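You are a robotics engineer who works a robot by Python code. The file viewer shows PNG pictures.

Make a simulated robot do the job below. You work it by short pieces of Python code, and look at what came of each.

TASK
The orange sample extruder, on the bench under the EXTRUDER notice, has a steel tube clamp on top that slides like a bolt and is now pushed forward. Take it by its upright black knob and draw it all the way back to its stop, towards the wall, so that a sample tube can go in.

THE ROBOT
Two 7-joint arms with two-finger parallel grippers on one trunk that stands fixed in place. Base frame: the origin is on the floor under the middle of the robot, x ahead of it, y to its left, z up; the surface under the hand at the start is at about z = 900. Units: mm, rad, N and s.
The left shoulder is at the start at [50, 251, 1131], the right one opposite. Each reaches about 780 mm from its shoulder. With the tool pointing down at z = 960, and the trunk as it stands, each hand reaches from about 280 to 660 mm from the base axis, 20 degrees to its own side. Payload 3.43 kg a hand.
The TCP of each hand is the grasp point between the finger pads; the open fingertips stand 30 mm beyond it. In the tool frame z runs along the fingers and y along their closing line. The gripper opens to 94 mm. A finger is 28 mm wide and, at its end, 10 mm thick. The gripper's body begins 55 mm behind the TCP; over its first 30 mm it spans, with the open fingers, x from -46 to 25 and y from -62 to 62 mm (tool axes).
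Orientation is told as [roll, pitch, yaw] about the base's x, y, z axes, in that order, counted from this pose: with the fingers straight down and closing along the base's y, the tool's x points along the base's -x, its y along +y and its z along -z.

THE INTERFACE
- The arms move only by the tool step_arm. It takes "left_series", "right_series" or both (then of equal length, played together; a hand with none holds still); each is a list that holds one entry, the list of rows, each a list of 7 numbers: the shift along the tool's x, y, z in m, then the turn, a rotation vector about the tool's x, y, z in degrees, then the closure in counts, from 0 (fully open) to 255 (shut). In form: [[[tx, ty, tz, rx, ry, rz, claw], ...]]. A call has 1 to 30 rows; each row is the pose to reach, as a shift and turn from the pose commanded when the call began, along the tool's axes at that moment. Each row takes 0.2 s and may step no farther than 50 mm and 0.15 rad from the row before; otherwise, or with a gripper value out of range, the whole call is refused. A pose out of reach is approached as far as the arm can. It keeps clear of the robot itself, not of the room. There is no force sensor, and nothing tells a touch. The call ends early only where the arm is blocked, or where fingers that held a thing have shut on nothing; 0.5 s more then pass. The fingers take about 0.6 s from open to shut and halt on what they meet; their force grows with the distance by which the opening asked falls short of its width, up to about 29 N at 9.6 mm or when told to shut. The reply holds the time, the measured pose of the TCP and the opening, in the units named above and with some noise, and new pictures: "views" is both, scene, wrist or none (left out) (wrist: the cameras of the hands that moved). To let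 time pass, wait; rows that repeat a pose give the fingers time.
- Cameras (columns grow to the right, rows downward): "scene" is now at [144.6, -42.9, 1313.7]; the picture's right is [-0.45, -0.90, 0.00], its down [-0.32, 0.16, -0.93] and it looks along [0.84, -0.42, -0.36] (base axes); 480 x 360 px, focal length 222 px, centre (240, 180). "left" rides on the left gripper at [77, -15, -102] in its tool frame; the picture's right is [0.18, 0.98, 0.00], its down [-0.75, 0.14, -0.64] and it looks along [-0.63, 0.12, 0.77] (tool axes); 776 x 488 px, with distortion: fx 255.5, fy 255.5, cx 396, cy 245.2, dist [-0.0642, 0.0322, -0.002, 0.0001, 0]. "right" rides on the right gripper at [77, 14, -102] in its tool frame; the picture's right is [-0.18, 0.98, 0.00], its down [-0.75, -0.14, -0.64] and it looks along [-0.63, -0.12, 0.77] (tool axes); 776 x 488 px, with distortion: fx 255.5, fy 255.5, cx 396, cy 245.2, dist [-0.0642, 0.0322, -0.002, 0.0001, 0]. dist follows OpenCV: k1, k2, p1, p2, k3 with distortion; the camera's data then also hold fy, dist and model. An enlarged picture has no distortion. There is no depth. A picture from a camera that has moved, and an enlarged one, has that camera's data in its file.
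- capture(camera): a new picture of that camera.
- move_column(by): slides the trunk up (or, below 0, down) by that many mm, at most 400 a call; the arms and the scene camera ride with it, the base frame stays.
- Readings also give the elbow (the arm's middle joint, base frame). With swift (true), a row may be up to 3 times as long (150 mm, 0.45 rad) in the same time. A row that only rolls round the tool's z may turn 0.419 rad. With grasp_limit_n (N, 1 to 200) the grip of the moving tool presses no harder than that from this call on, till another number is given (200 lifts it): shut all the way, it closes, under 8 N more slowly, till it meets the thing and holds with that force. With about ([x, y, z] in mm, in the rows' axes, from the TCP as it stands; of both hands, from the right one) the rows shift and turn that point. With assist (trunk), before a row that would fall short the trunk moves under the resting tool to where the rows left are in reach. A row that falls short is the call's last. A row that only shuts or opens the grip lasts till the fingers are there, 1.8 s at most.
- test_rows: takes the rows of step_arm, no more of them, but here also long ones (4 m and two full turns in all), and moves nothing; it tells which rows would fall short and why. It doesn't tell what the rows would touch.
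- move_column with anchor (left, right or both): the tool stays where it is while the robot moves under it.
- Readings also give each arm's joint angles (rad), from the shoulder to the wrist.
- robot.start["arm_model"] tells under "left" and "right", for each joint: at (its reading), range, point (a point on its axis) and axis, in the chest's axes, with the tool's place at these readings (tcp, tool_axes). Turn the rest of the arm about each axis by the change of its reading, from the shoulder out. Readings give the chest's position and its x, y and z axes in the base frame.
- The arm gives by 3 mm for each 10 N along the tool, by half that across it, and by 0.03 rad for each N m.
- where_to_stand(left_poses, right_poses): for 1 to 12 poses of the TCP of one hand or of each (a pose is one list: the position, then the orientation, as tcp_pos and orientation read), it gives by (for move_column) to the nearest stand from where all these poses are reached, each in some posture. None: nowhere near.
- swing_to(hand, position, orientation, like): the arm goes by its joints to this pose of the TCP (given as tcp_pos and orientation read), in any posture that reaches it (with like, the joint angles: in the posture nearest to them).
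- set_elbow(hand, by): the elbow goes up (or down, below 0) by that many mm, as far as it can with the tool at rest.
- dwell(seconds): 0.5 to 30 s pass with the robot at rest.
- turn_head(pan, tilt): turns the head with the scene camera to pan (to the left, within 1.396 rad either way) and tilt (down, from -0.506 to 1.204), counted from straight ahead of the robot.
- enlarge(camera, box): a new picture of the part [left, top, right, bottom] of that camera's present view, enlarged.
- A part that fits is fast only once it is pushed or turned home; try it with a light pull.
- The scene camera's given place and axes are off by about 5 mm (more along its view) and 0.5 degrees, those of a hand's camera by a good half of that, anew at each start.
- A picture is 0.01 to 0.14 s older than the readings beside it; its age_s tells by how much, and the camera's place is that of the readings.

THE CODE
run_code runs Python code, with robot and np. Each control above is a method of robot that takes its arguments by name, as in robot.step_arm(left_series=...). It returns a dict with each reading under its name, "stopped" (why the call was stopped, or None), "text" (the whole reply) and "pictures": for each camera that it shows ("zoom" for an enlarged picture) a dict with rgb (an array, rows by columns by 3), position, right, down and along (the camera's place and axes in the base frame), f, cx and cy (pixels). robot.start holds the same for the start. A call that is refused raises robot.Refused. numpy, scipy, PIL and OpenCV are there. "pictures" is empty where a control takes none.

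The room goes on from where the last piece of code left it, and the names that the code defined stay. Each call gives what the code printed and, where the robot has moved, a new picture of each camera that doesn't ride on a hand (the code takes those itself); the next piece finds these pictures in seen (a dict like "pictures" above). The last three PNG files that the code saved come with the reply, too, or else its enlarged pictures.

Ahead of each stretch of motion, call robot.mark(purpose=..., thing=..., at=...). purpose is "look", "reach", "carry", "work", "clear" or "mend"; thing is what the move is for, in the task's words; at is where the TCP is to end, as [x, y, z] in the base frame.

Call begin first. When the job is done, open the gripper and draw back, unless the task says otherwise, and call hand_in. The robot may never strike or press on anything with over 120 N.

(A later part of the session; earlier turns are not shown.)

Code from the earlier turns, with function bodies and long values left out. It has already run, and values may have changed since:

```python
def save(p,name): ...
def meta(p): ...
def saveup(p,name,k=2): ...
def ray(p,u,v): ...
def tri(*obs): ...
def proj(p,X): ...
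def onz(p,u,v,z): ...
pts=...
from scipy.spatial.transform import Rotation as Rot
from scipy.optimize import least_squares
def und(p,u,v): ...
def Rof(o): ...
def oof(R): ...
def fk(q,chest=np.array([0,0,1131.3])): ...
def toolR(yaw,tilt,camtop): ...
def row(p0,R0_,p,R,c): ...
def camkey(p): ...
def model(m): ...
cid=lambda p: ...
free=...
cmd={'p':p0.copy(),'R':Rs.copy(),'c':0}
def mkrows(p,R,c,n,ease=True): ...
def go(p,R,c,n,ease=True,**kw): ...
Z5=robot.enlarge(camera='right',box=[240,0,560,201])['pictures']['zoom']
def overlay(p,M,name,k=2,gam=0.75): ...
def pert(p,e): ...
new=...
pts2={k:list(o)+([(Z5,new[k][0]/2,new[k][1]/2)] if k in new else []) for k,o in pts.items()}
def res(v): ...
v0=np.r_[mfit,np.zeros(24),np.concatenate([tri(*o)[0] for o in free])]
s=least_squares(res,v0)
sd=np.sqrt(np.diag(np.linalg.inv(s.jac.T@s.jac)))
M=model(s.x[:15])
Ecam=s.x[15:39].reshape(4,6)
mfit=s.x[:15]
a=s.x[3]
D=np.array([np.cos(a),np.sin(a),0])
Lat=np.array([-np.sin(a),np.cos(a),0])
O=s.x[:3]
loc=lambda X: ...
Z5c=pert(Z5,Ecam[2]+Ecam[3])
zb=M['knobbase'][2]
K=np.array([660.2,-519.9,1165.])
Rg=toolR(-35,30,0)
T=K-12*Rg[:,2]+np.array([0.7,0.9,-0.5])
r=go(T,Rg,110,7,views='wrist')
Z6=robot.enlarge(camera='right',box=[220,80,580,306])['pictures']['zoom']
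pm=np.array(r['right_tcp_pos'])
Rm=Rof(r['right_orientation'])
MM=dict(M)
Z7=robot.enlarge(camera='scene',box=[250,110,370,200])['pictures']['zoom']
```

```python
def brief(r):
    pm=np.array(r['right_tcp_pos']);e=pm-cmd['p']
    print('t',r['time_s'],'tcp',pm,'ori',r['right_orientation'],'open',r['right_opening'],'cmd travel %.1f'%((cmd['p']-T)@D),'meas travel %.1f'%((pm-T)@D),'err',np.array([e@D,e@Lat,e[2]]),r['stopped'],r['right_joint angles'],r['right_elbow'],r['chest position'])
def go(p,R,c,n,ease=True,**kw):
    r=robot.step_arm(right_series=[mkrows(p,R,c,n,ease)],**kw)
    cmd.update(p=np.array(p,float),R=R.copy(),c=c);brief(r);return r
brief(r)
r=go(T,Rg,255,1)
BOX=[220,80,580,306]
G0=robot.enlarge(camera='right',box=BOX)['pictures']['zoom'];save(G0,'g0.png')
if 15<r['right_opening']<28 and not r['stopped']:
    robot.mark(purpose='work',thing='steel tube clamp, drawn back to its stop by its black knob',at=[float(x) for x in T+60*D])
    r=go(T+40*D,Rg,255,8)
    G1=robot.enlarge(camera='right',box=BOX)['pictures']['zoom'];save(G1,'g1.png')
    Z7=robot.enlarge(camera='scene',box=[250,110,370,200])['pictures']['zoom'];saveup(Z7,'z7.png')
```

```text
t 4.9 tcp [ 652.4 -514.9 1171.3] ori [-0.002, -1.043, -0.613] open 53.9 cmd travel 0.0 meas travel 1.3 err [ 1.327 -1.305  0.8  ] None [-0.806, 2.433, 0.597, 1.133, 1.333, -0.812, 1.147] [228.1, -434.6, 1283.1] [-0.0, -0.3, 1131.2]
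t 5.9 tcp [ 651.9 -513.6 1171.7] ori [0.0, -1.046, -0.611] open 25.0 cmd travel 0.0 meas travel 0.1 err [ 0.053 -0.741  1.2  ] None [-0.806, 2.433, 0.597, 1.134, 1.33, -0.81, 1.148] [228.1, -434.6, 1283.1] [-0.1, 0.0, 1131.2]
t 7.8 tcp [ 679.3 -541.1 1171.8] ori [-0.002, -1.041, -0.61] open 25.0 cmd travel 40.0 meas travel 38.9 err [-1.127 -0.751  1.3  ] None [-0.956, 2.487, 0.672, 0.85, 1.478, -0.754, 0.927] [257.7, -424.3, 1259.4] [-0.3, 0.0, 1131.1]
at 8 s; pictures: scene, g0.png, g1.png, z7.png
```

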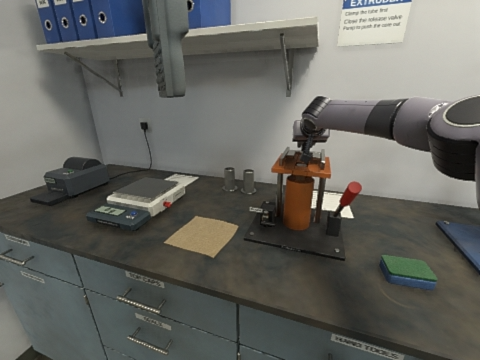

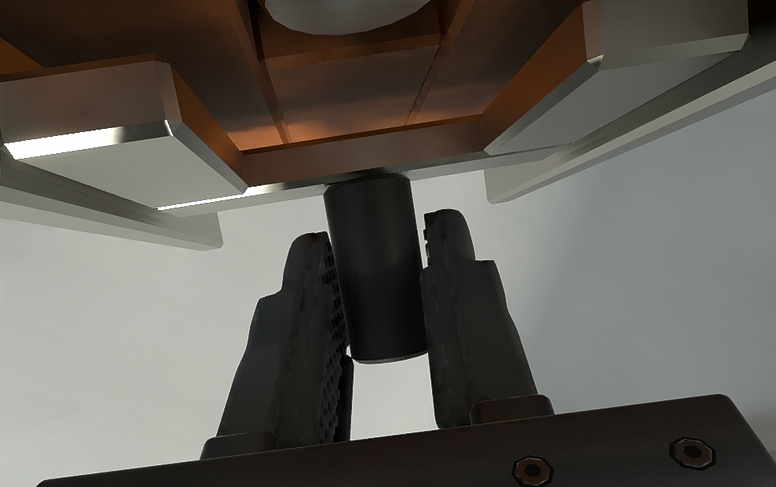

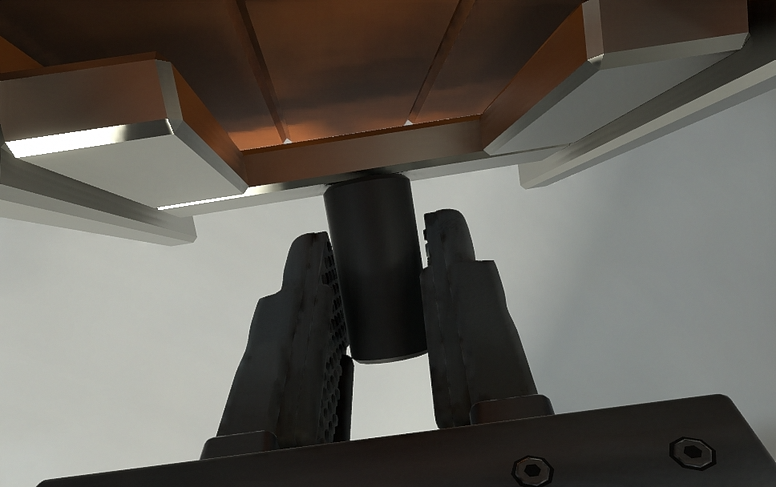

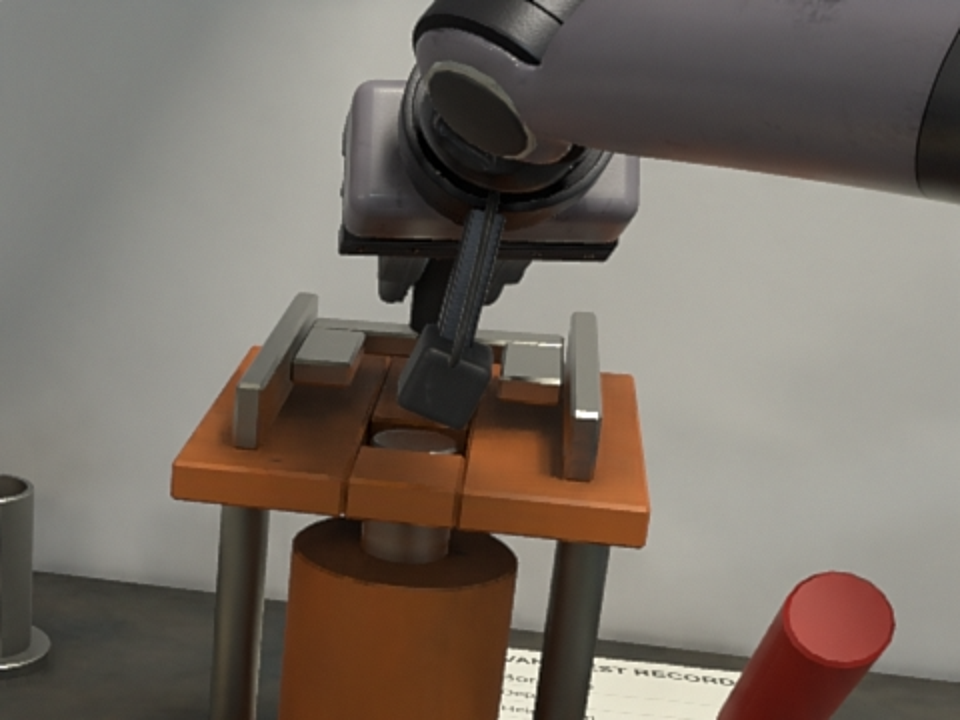

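```python
for k in (52,62):
    r=go(T+k*D,Rg,255,3,ease=False)
    lag=(cmd['p']-np.array(r['right_tcp_pos']))@D
    if lag>3.5 or r['stopped']: break
G2=robot.enlarge(camera='right',box=BOX)['pictures']['zoom'];save(G2,'g2.png')
Z8=robot.enlarge(camera='scene',box=[250,110,370,200])['pictures']['zoom'];saveup(Z8,'z8.png')
print(robot.test_rows(right_series=[[row(cmd['p'],cmd['R'],T+k*D,Rg,255) for k in (66,70,74,78)]])['text'])
```

```text
t 8.8 tcp [ 688.8 -550.7 1171.2] ori [-0.002, -1.041, -0.61] open 25.0 cmd travel 52.0 meas travel 52.4 err [ 0.379 -0.801  0.7  ] None [-1.019, 2.513, 0.714, 0.726, 1.541, -0.744, 0.827] [271.2, -415.3, 1246.1] [-0.3, 0.1, 1131.2]
t 9.8 tcp [ 695.3 -557.5 1171.5] ori [-0.002, -1.039, -0.608] open 25.0 cmd travel 62.0 meas travel 61.8 err [-0.216 -0.999  1.   ] None [-1.07, 2.538, 0.75, 0.621, 1.592, -0.742, 0.742] [277.9, -407.9, 1239.1] [-0.2, 0.1, 1131.2]
right hand would fall short: row 4 (row 4: joint 1, 2 at its end (1 is at the shoulder); short by 6.0 mm and 0.0 rad; another posture of the arm reaches the last pose; with assist the robot looks for a place from which the rows are in reach)
at 10 s; pictures: scene, g2.png, z8.png
```

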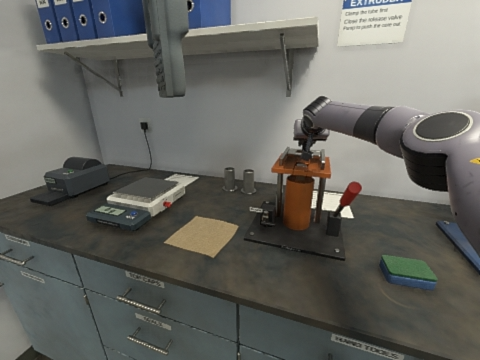

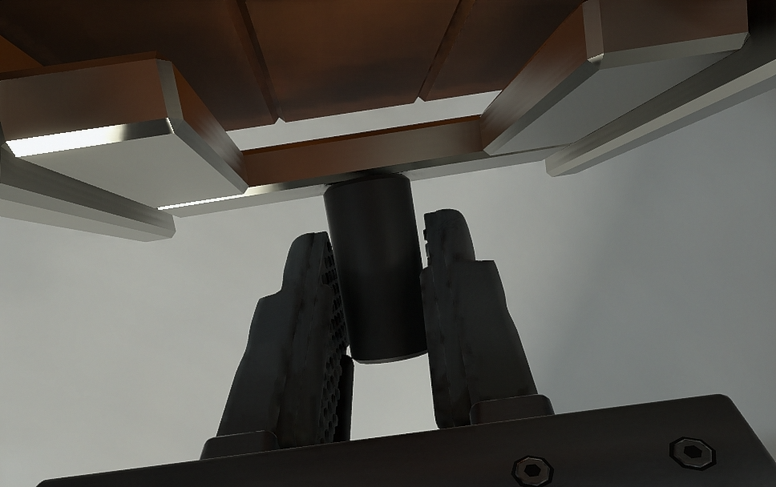

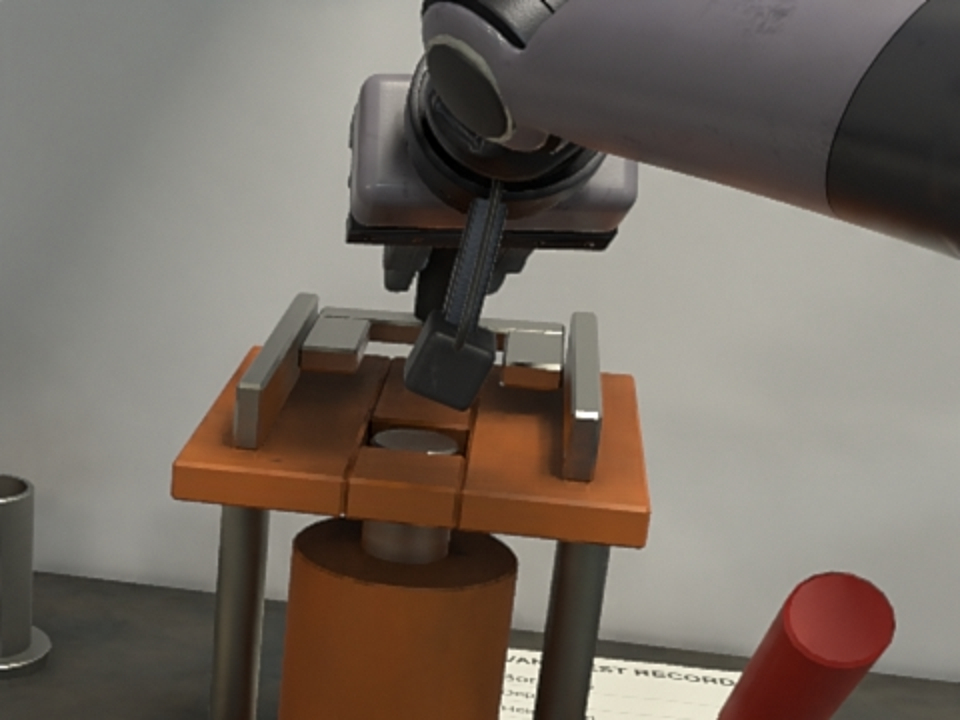

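```python
robot.mark(purpose='work',thing='steel tube clamp, drawn back to its stop by its black knob',at=[float(x) for x in T+72*D])
r=go(T+72*D,Rg,255,3,ease=False);print(r['text'])
G3=robot.enlarge(camera='right',box=BOX)['pictures']['zoom'];save(G3,'g3.png')
Z9=robot.enlarge(camera='scene',box=[250,110,370,200])['pictures']['zoom'];saveup(Z9,'z9.png')
```

```text
t 10.6 tcp [ 698.7 -558.8 1174.2] ori [-0.002, -1.04, -0.599] open 21.3 cmd travel 72.0 meas travel 65.1 err [-6.895  0.491  3.7  ] None [-1.14, 2.545, 0.911, 0.532, 1.527, -0.773, 0.665] [283.6, -406.6, 1225.2] [-2.6, 0.7, 1131.2]
time_s: 10.6
left_tcp_pos: [276.2, -13.7, 1338.1]
left_orientation: [-0.004, -0.003, 0.001]
left_opening: 94.2
left_joint angles: [2.625, -0.021, -1.587, 1.031, -0.576, 2.009, -1.857]
left_elbow: [196.5, 223.9, 1391.4]
right_tcp_pos: [698.7, -558.8, 1174.2]
right_orientation: [-0.002, -1.04, -0.599]
right_opening: 21.3
right_joint angles: [-1.14, 2.545, 0.911, 0.532, 1.527, -0.773, 0.665]
right_elbow: [283.6, -406.6, 1225.2]
right joints allow a turn about the tool's z of: [2.269, -3.665]
trunk travel left (down, up): [-347.0, 85.0]
chest position: [-2.6, 0.7, 1131.2]
chest axes: [[1.0, 0.0, 0.0028], [0.0, 1.0, -0.0017], [-0.0028, 0.0017, 1.0]]
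head pan, tilt: [-0.461, 0.368]
at 11 s; pictures: scene, g3.png, z9.png
```

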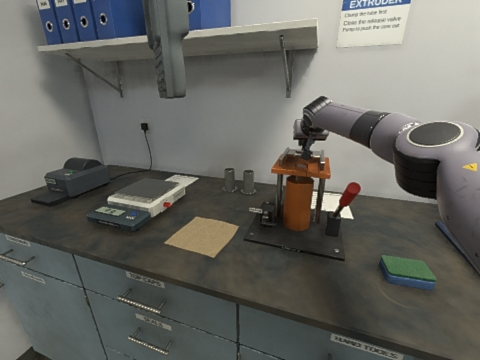

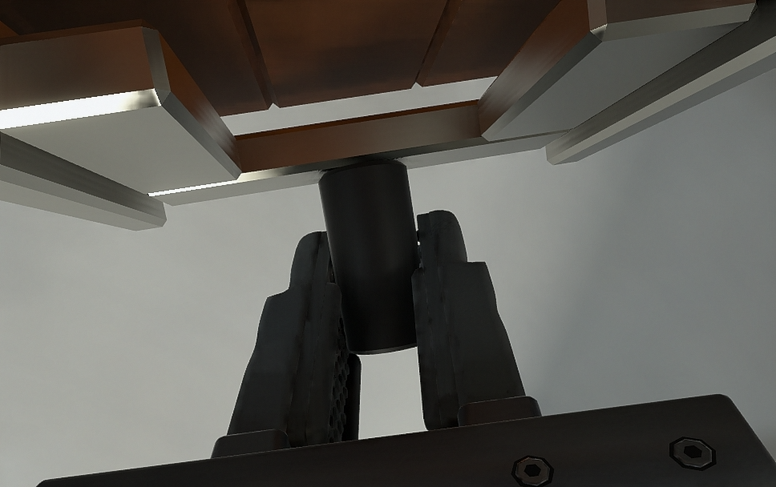

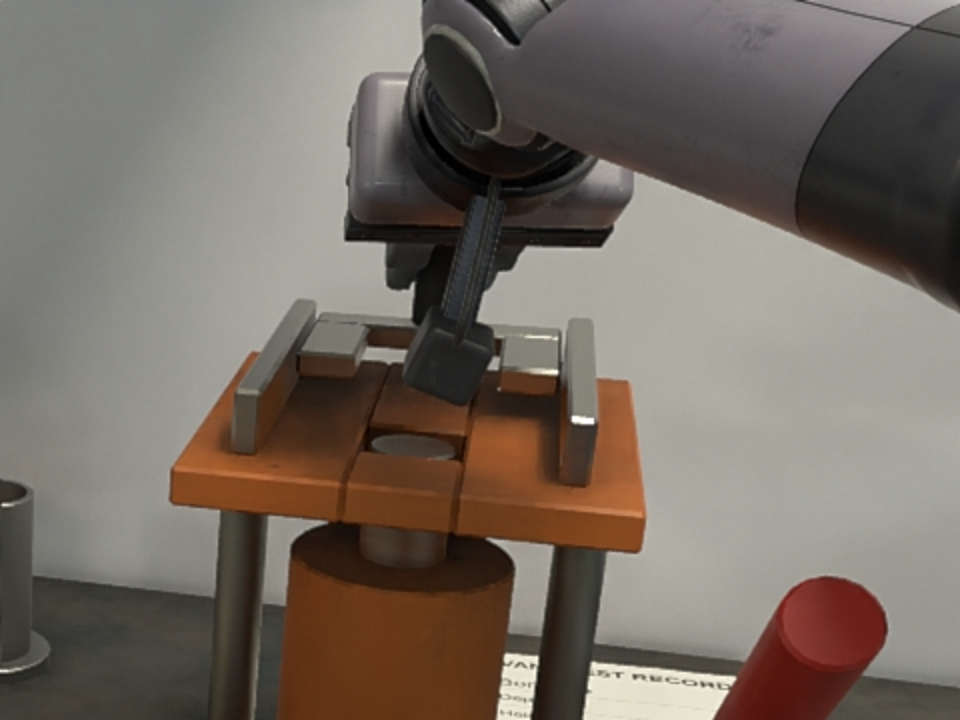

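```python
Rel=T+68*D;End=Rel-170*Rg[:,2]
robot.mark(purpose='clear',thing='black knob of the tube clamp',at=[float(x) for x in End])
rows=[row(cmd['p'],cmd['R'],Rel,Rg,255),row(cmd['p'],cmd['R'],Rel,Rg,110)]
r=robot.step_arm(right_series=[rows]);cmd.update(p=Rel.copy(),c=110);brief(r)
if r['right_opening']>45 and not r['stopped']:
    r=go(End,Rg,0,9,views='wrist')
    Z10=robot.enlarge(camera='right',box=[260,0,540,176])['pictures']['zoom']
    MM={k:M[k] for k in('ram','rRB','rLB','rRF','rLF','BR')};MM['knobtop+62']=M['knobtop']+62*D;MM['knobbase+62']=M['knobbase']+62*D
    overlay(pert(Z10,Ecam[2]),MM,'z10.png')
    Z11=robot.enlarge(camera='scene',box=[265,130,345,190])['pictures']['zoom'];overlay(pert(Z11,Ecam[0]),MM,'z11.png')
    Z12=robot.enlarge(camera='left',box=[0,205,190,335])['pictures']['zoom'];save(Z12,'z12.png')
```

```text
t 11.9 tcp [ 699.8 -561.5 1170.9] ori [0.001, -1.05, -0.615] open 53.4 cmd travel 68.0 meas travel 67.8 err [-0.206 -0.636  0.4  ] None [-1.133, 2.534, 0.897, 0.553, 1.504, -0.763, 0.7] [284.4, -407.1, 1230.2] [-0.1, -0.4, 1131.7]
t 14.1 tcp [ 578.9 -478.  1256.3] ori [-0.004, -1.048, -0.609] open 92.4 cmd travel -76.9 meas travel -76.7 err [ 0.25  -1.516  0.8  ] None [-0.553, 2.3, 0.752, 1.417, 1.26, -1.131, 1.11] [171.4, -462.8, 1300.3] [-0.2, -0.4, 1131.7]
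ram 782 -103
rRB 457 633
rLB 1024 551
rRF 196 -52
rLF 1516 -209
BR 318 512
knobtop+62 782 785
knobbase+62 746 547
ram 441 424
rRB 695 230
rLB 281 202
rRF 700 383
rLF 195 340
BR 767 324
knobtop+62 495 82
knobbase+62 479 236
at 14 s; pictures: scene, z10.png, z11.png, z12.png
```

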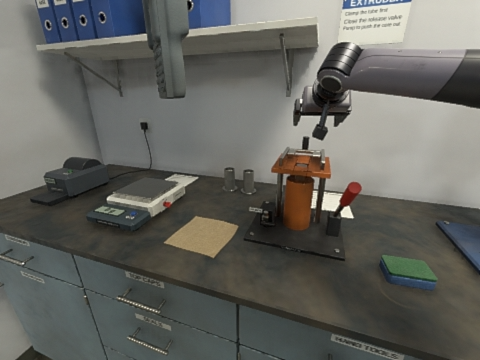

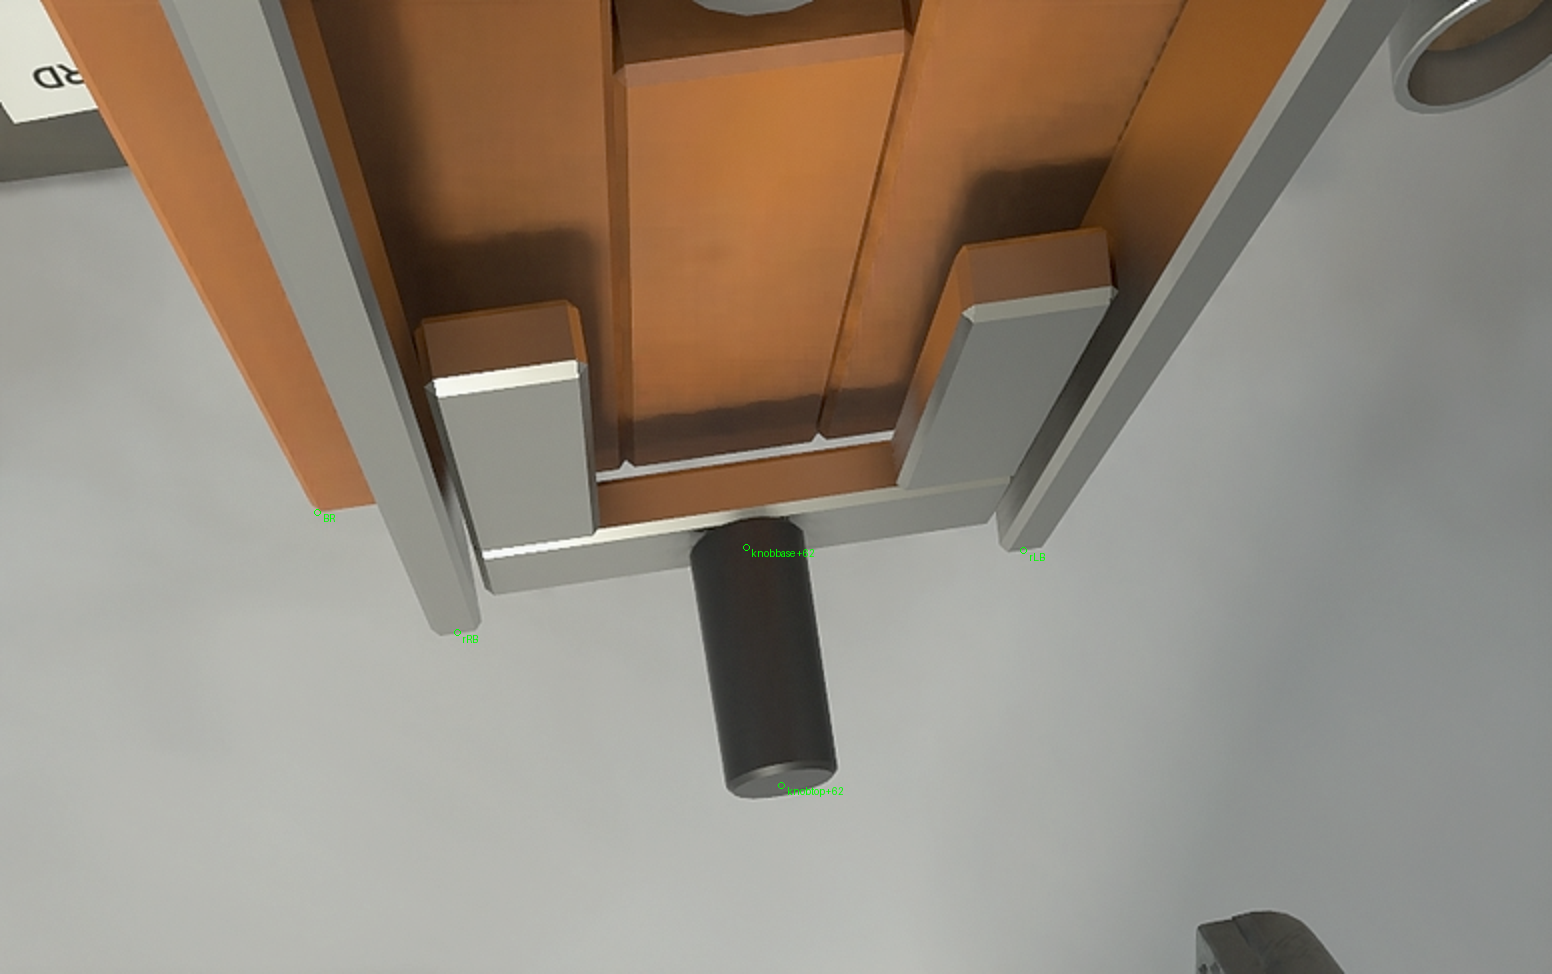

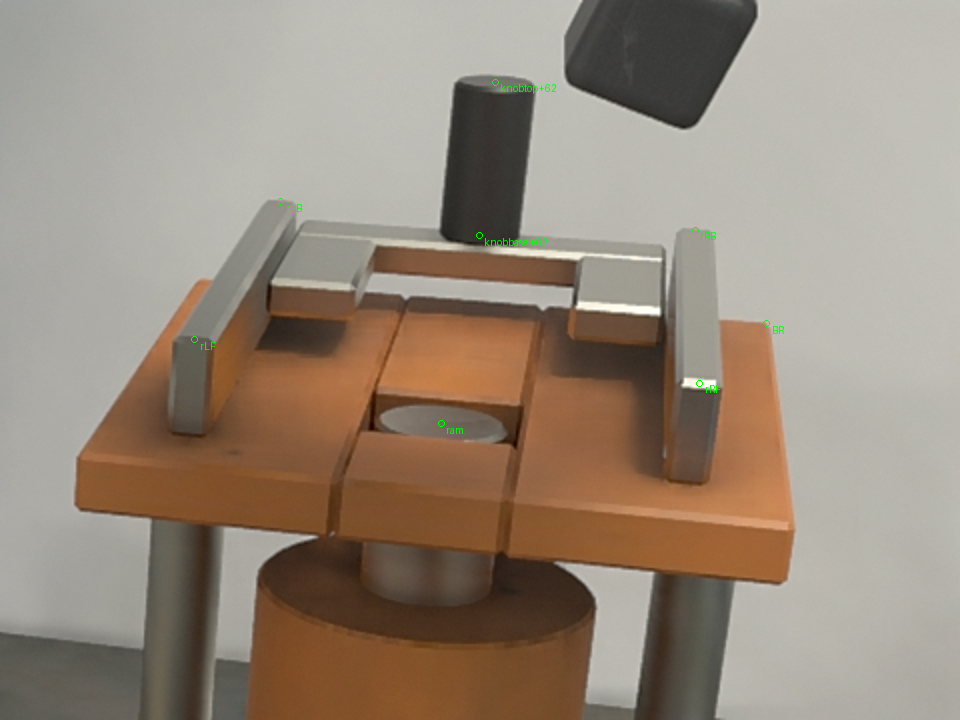

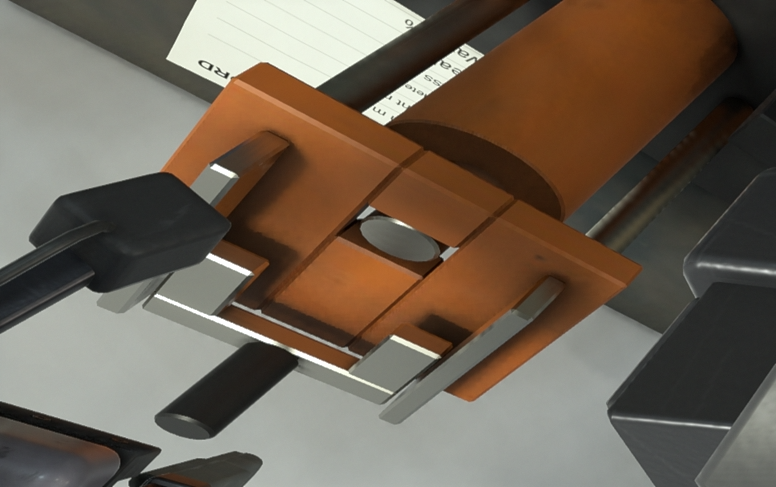

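```python
Zc=pert(Z10,Ecam[2]+Ecam[3])
for n,uv,s0 in (('jawR',(508,388),-20.97),('jawL',(1042,313),-21.65),('barfrontR',(540,548),34.2),('barbackR',(495,594),50.7),('barbackL',(985,524),51.3)):
    q=loc(onz(Zc,uv[0]/2,uv[1]/2,zb));print(n,q,'travel %.1f'%(q[0]-s0))
```

```text
jawR [ 42.397 -38.393  22.096] travel 63.4
jawL [41.94  38.339 22.096] travel 63.6
barfrontR [ 95.899 -38.077  22.096] travel 61.7
barbackR [113.425 -48.122  22.096] travel 62.7
barbackL [113.823  47.898  22.096] travel 62.5
at 14 s; pictures: none, as the robot has not moved
```

Request:
hand_in()

```text
Handed in.
```

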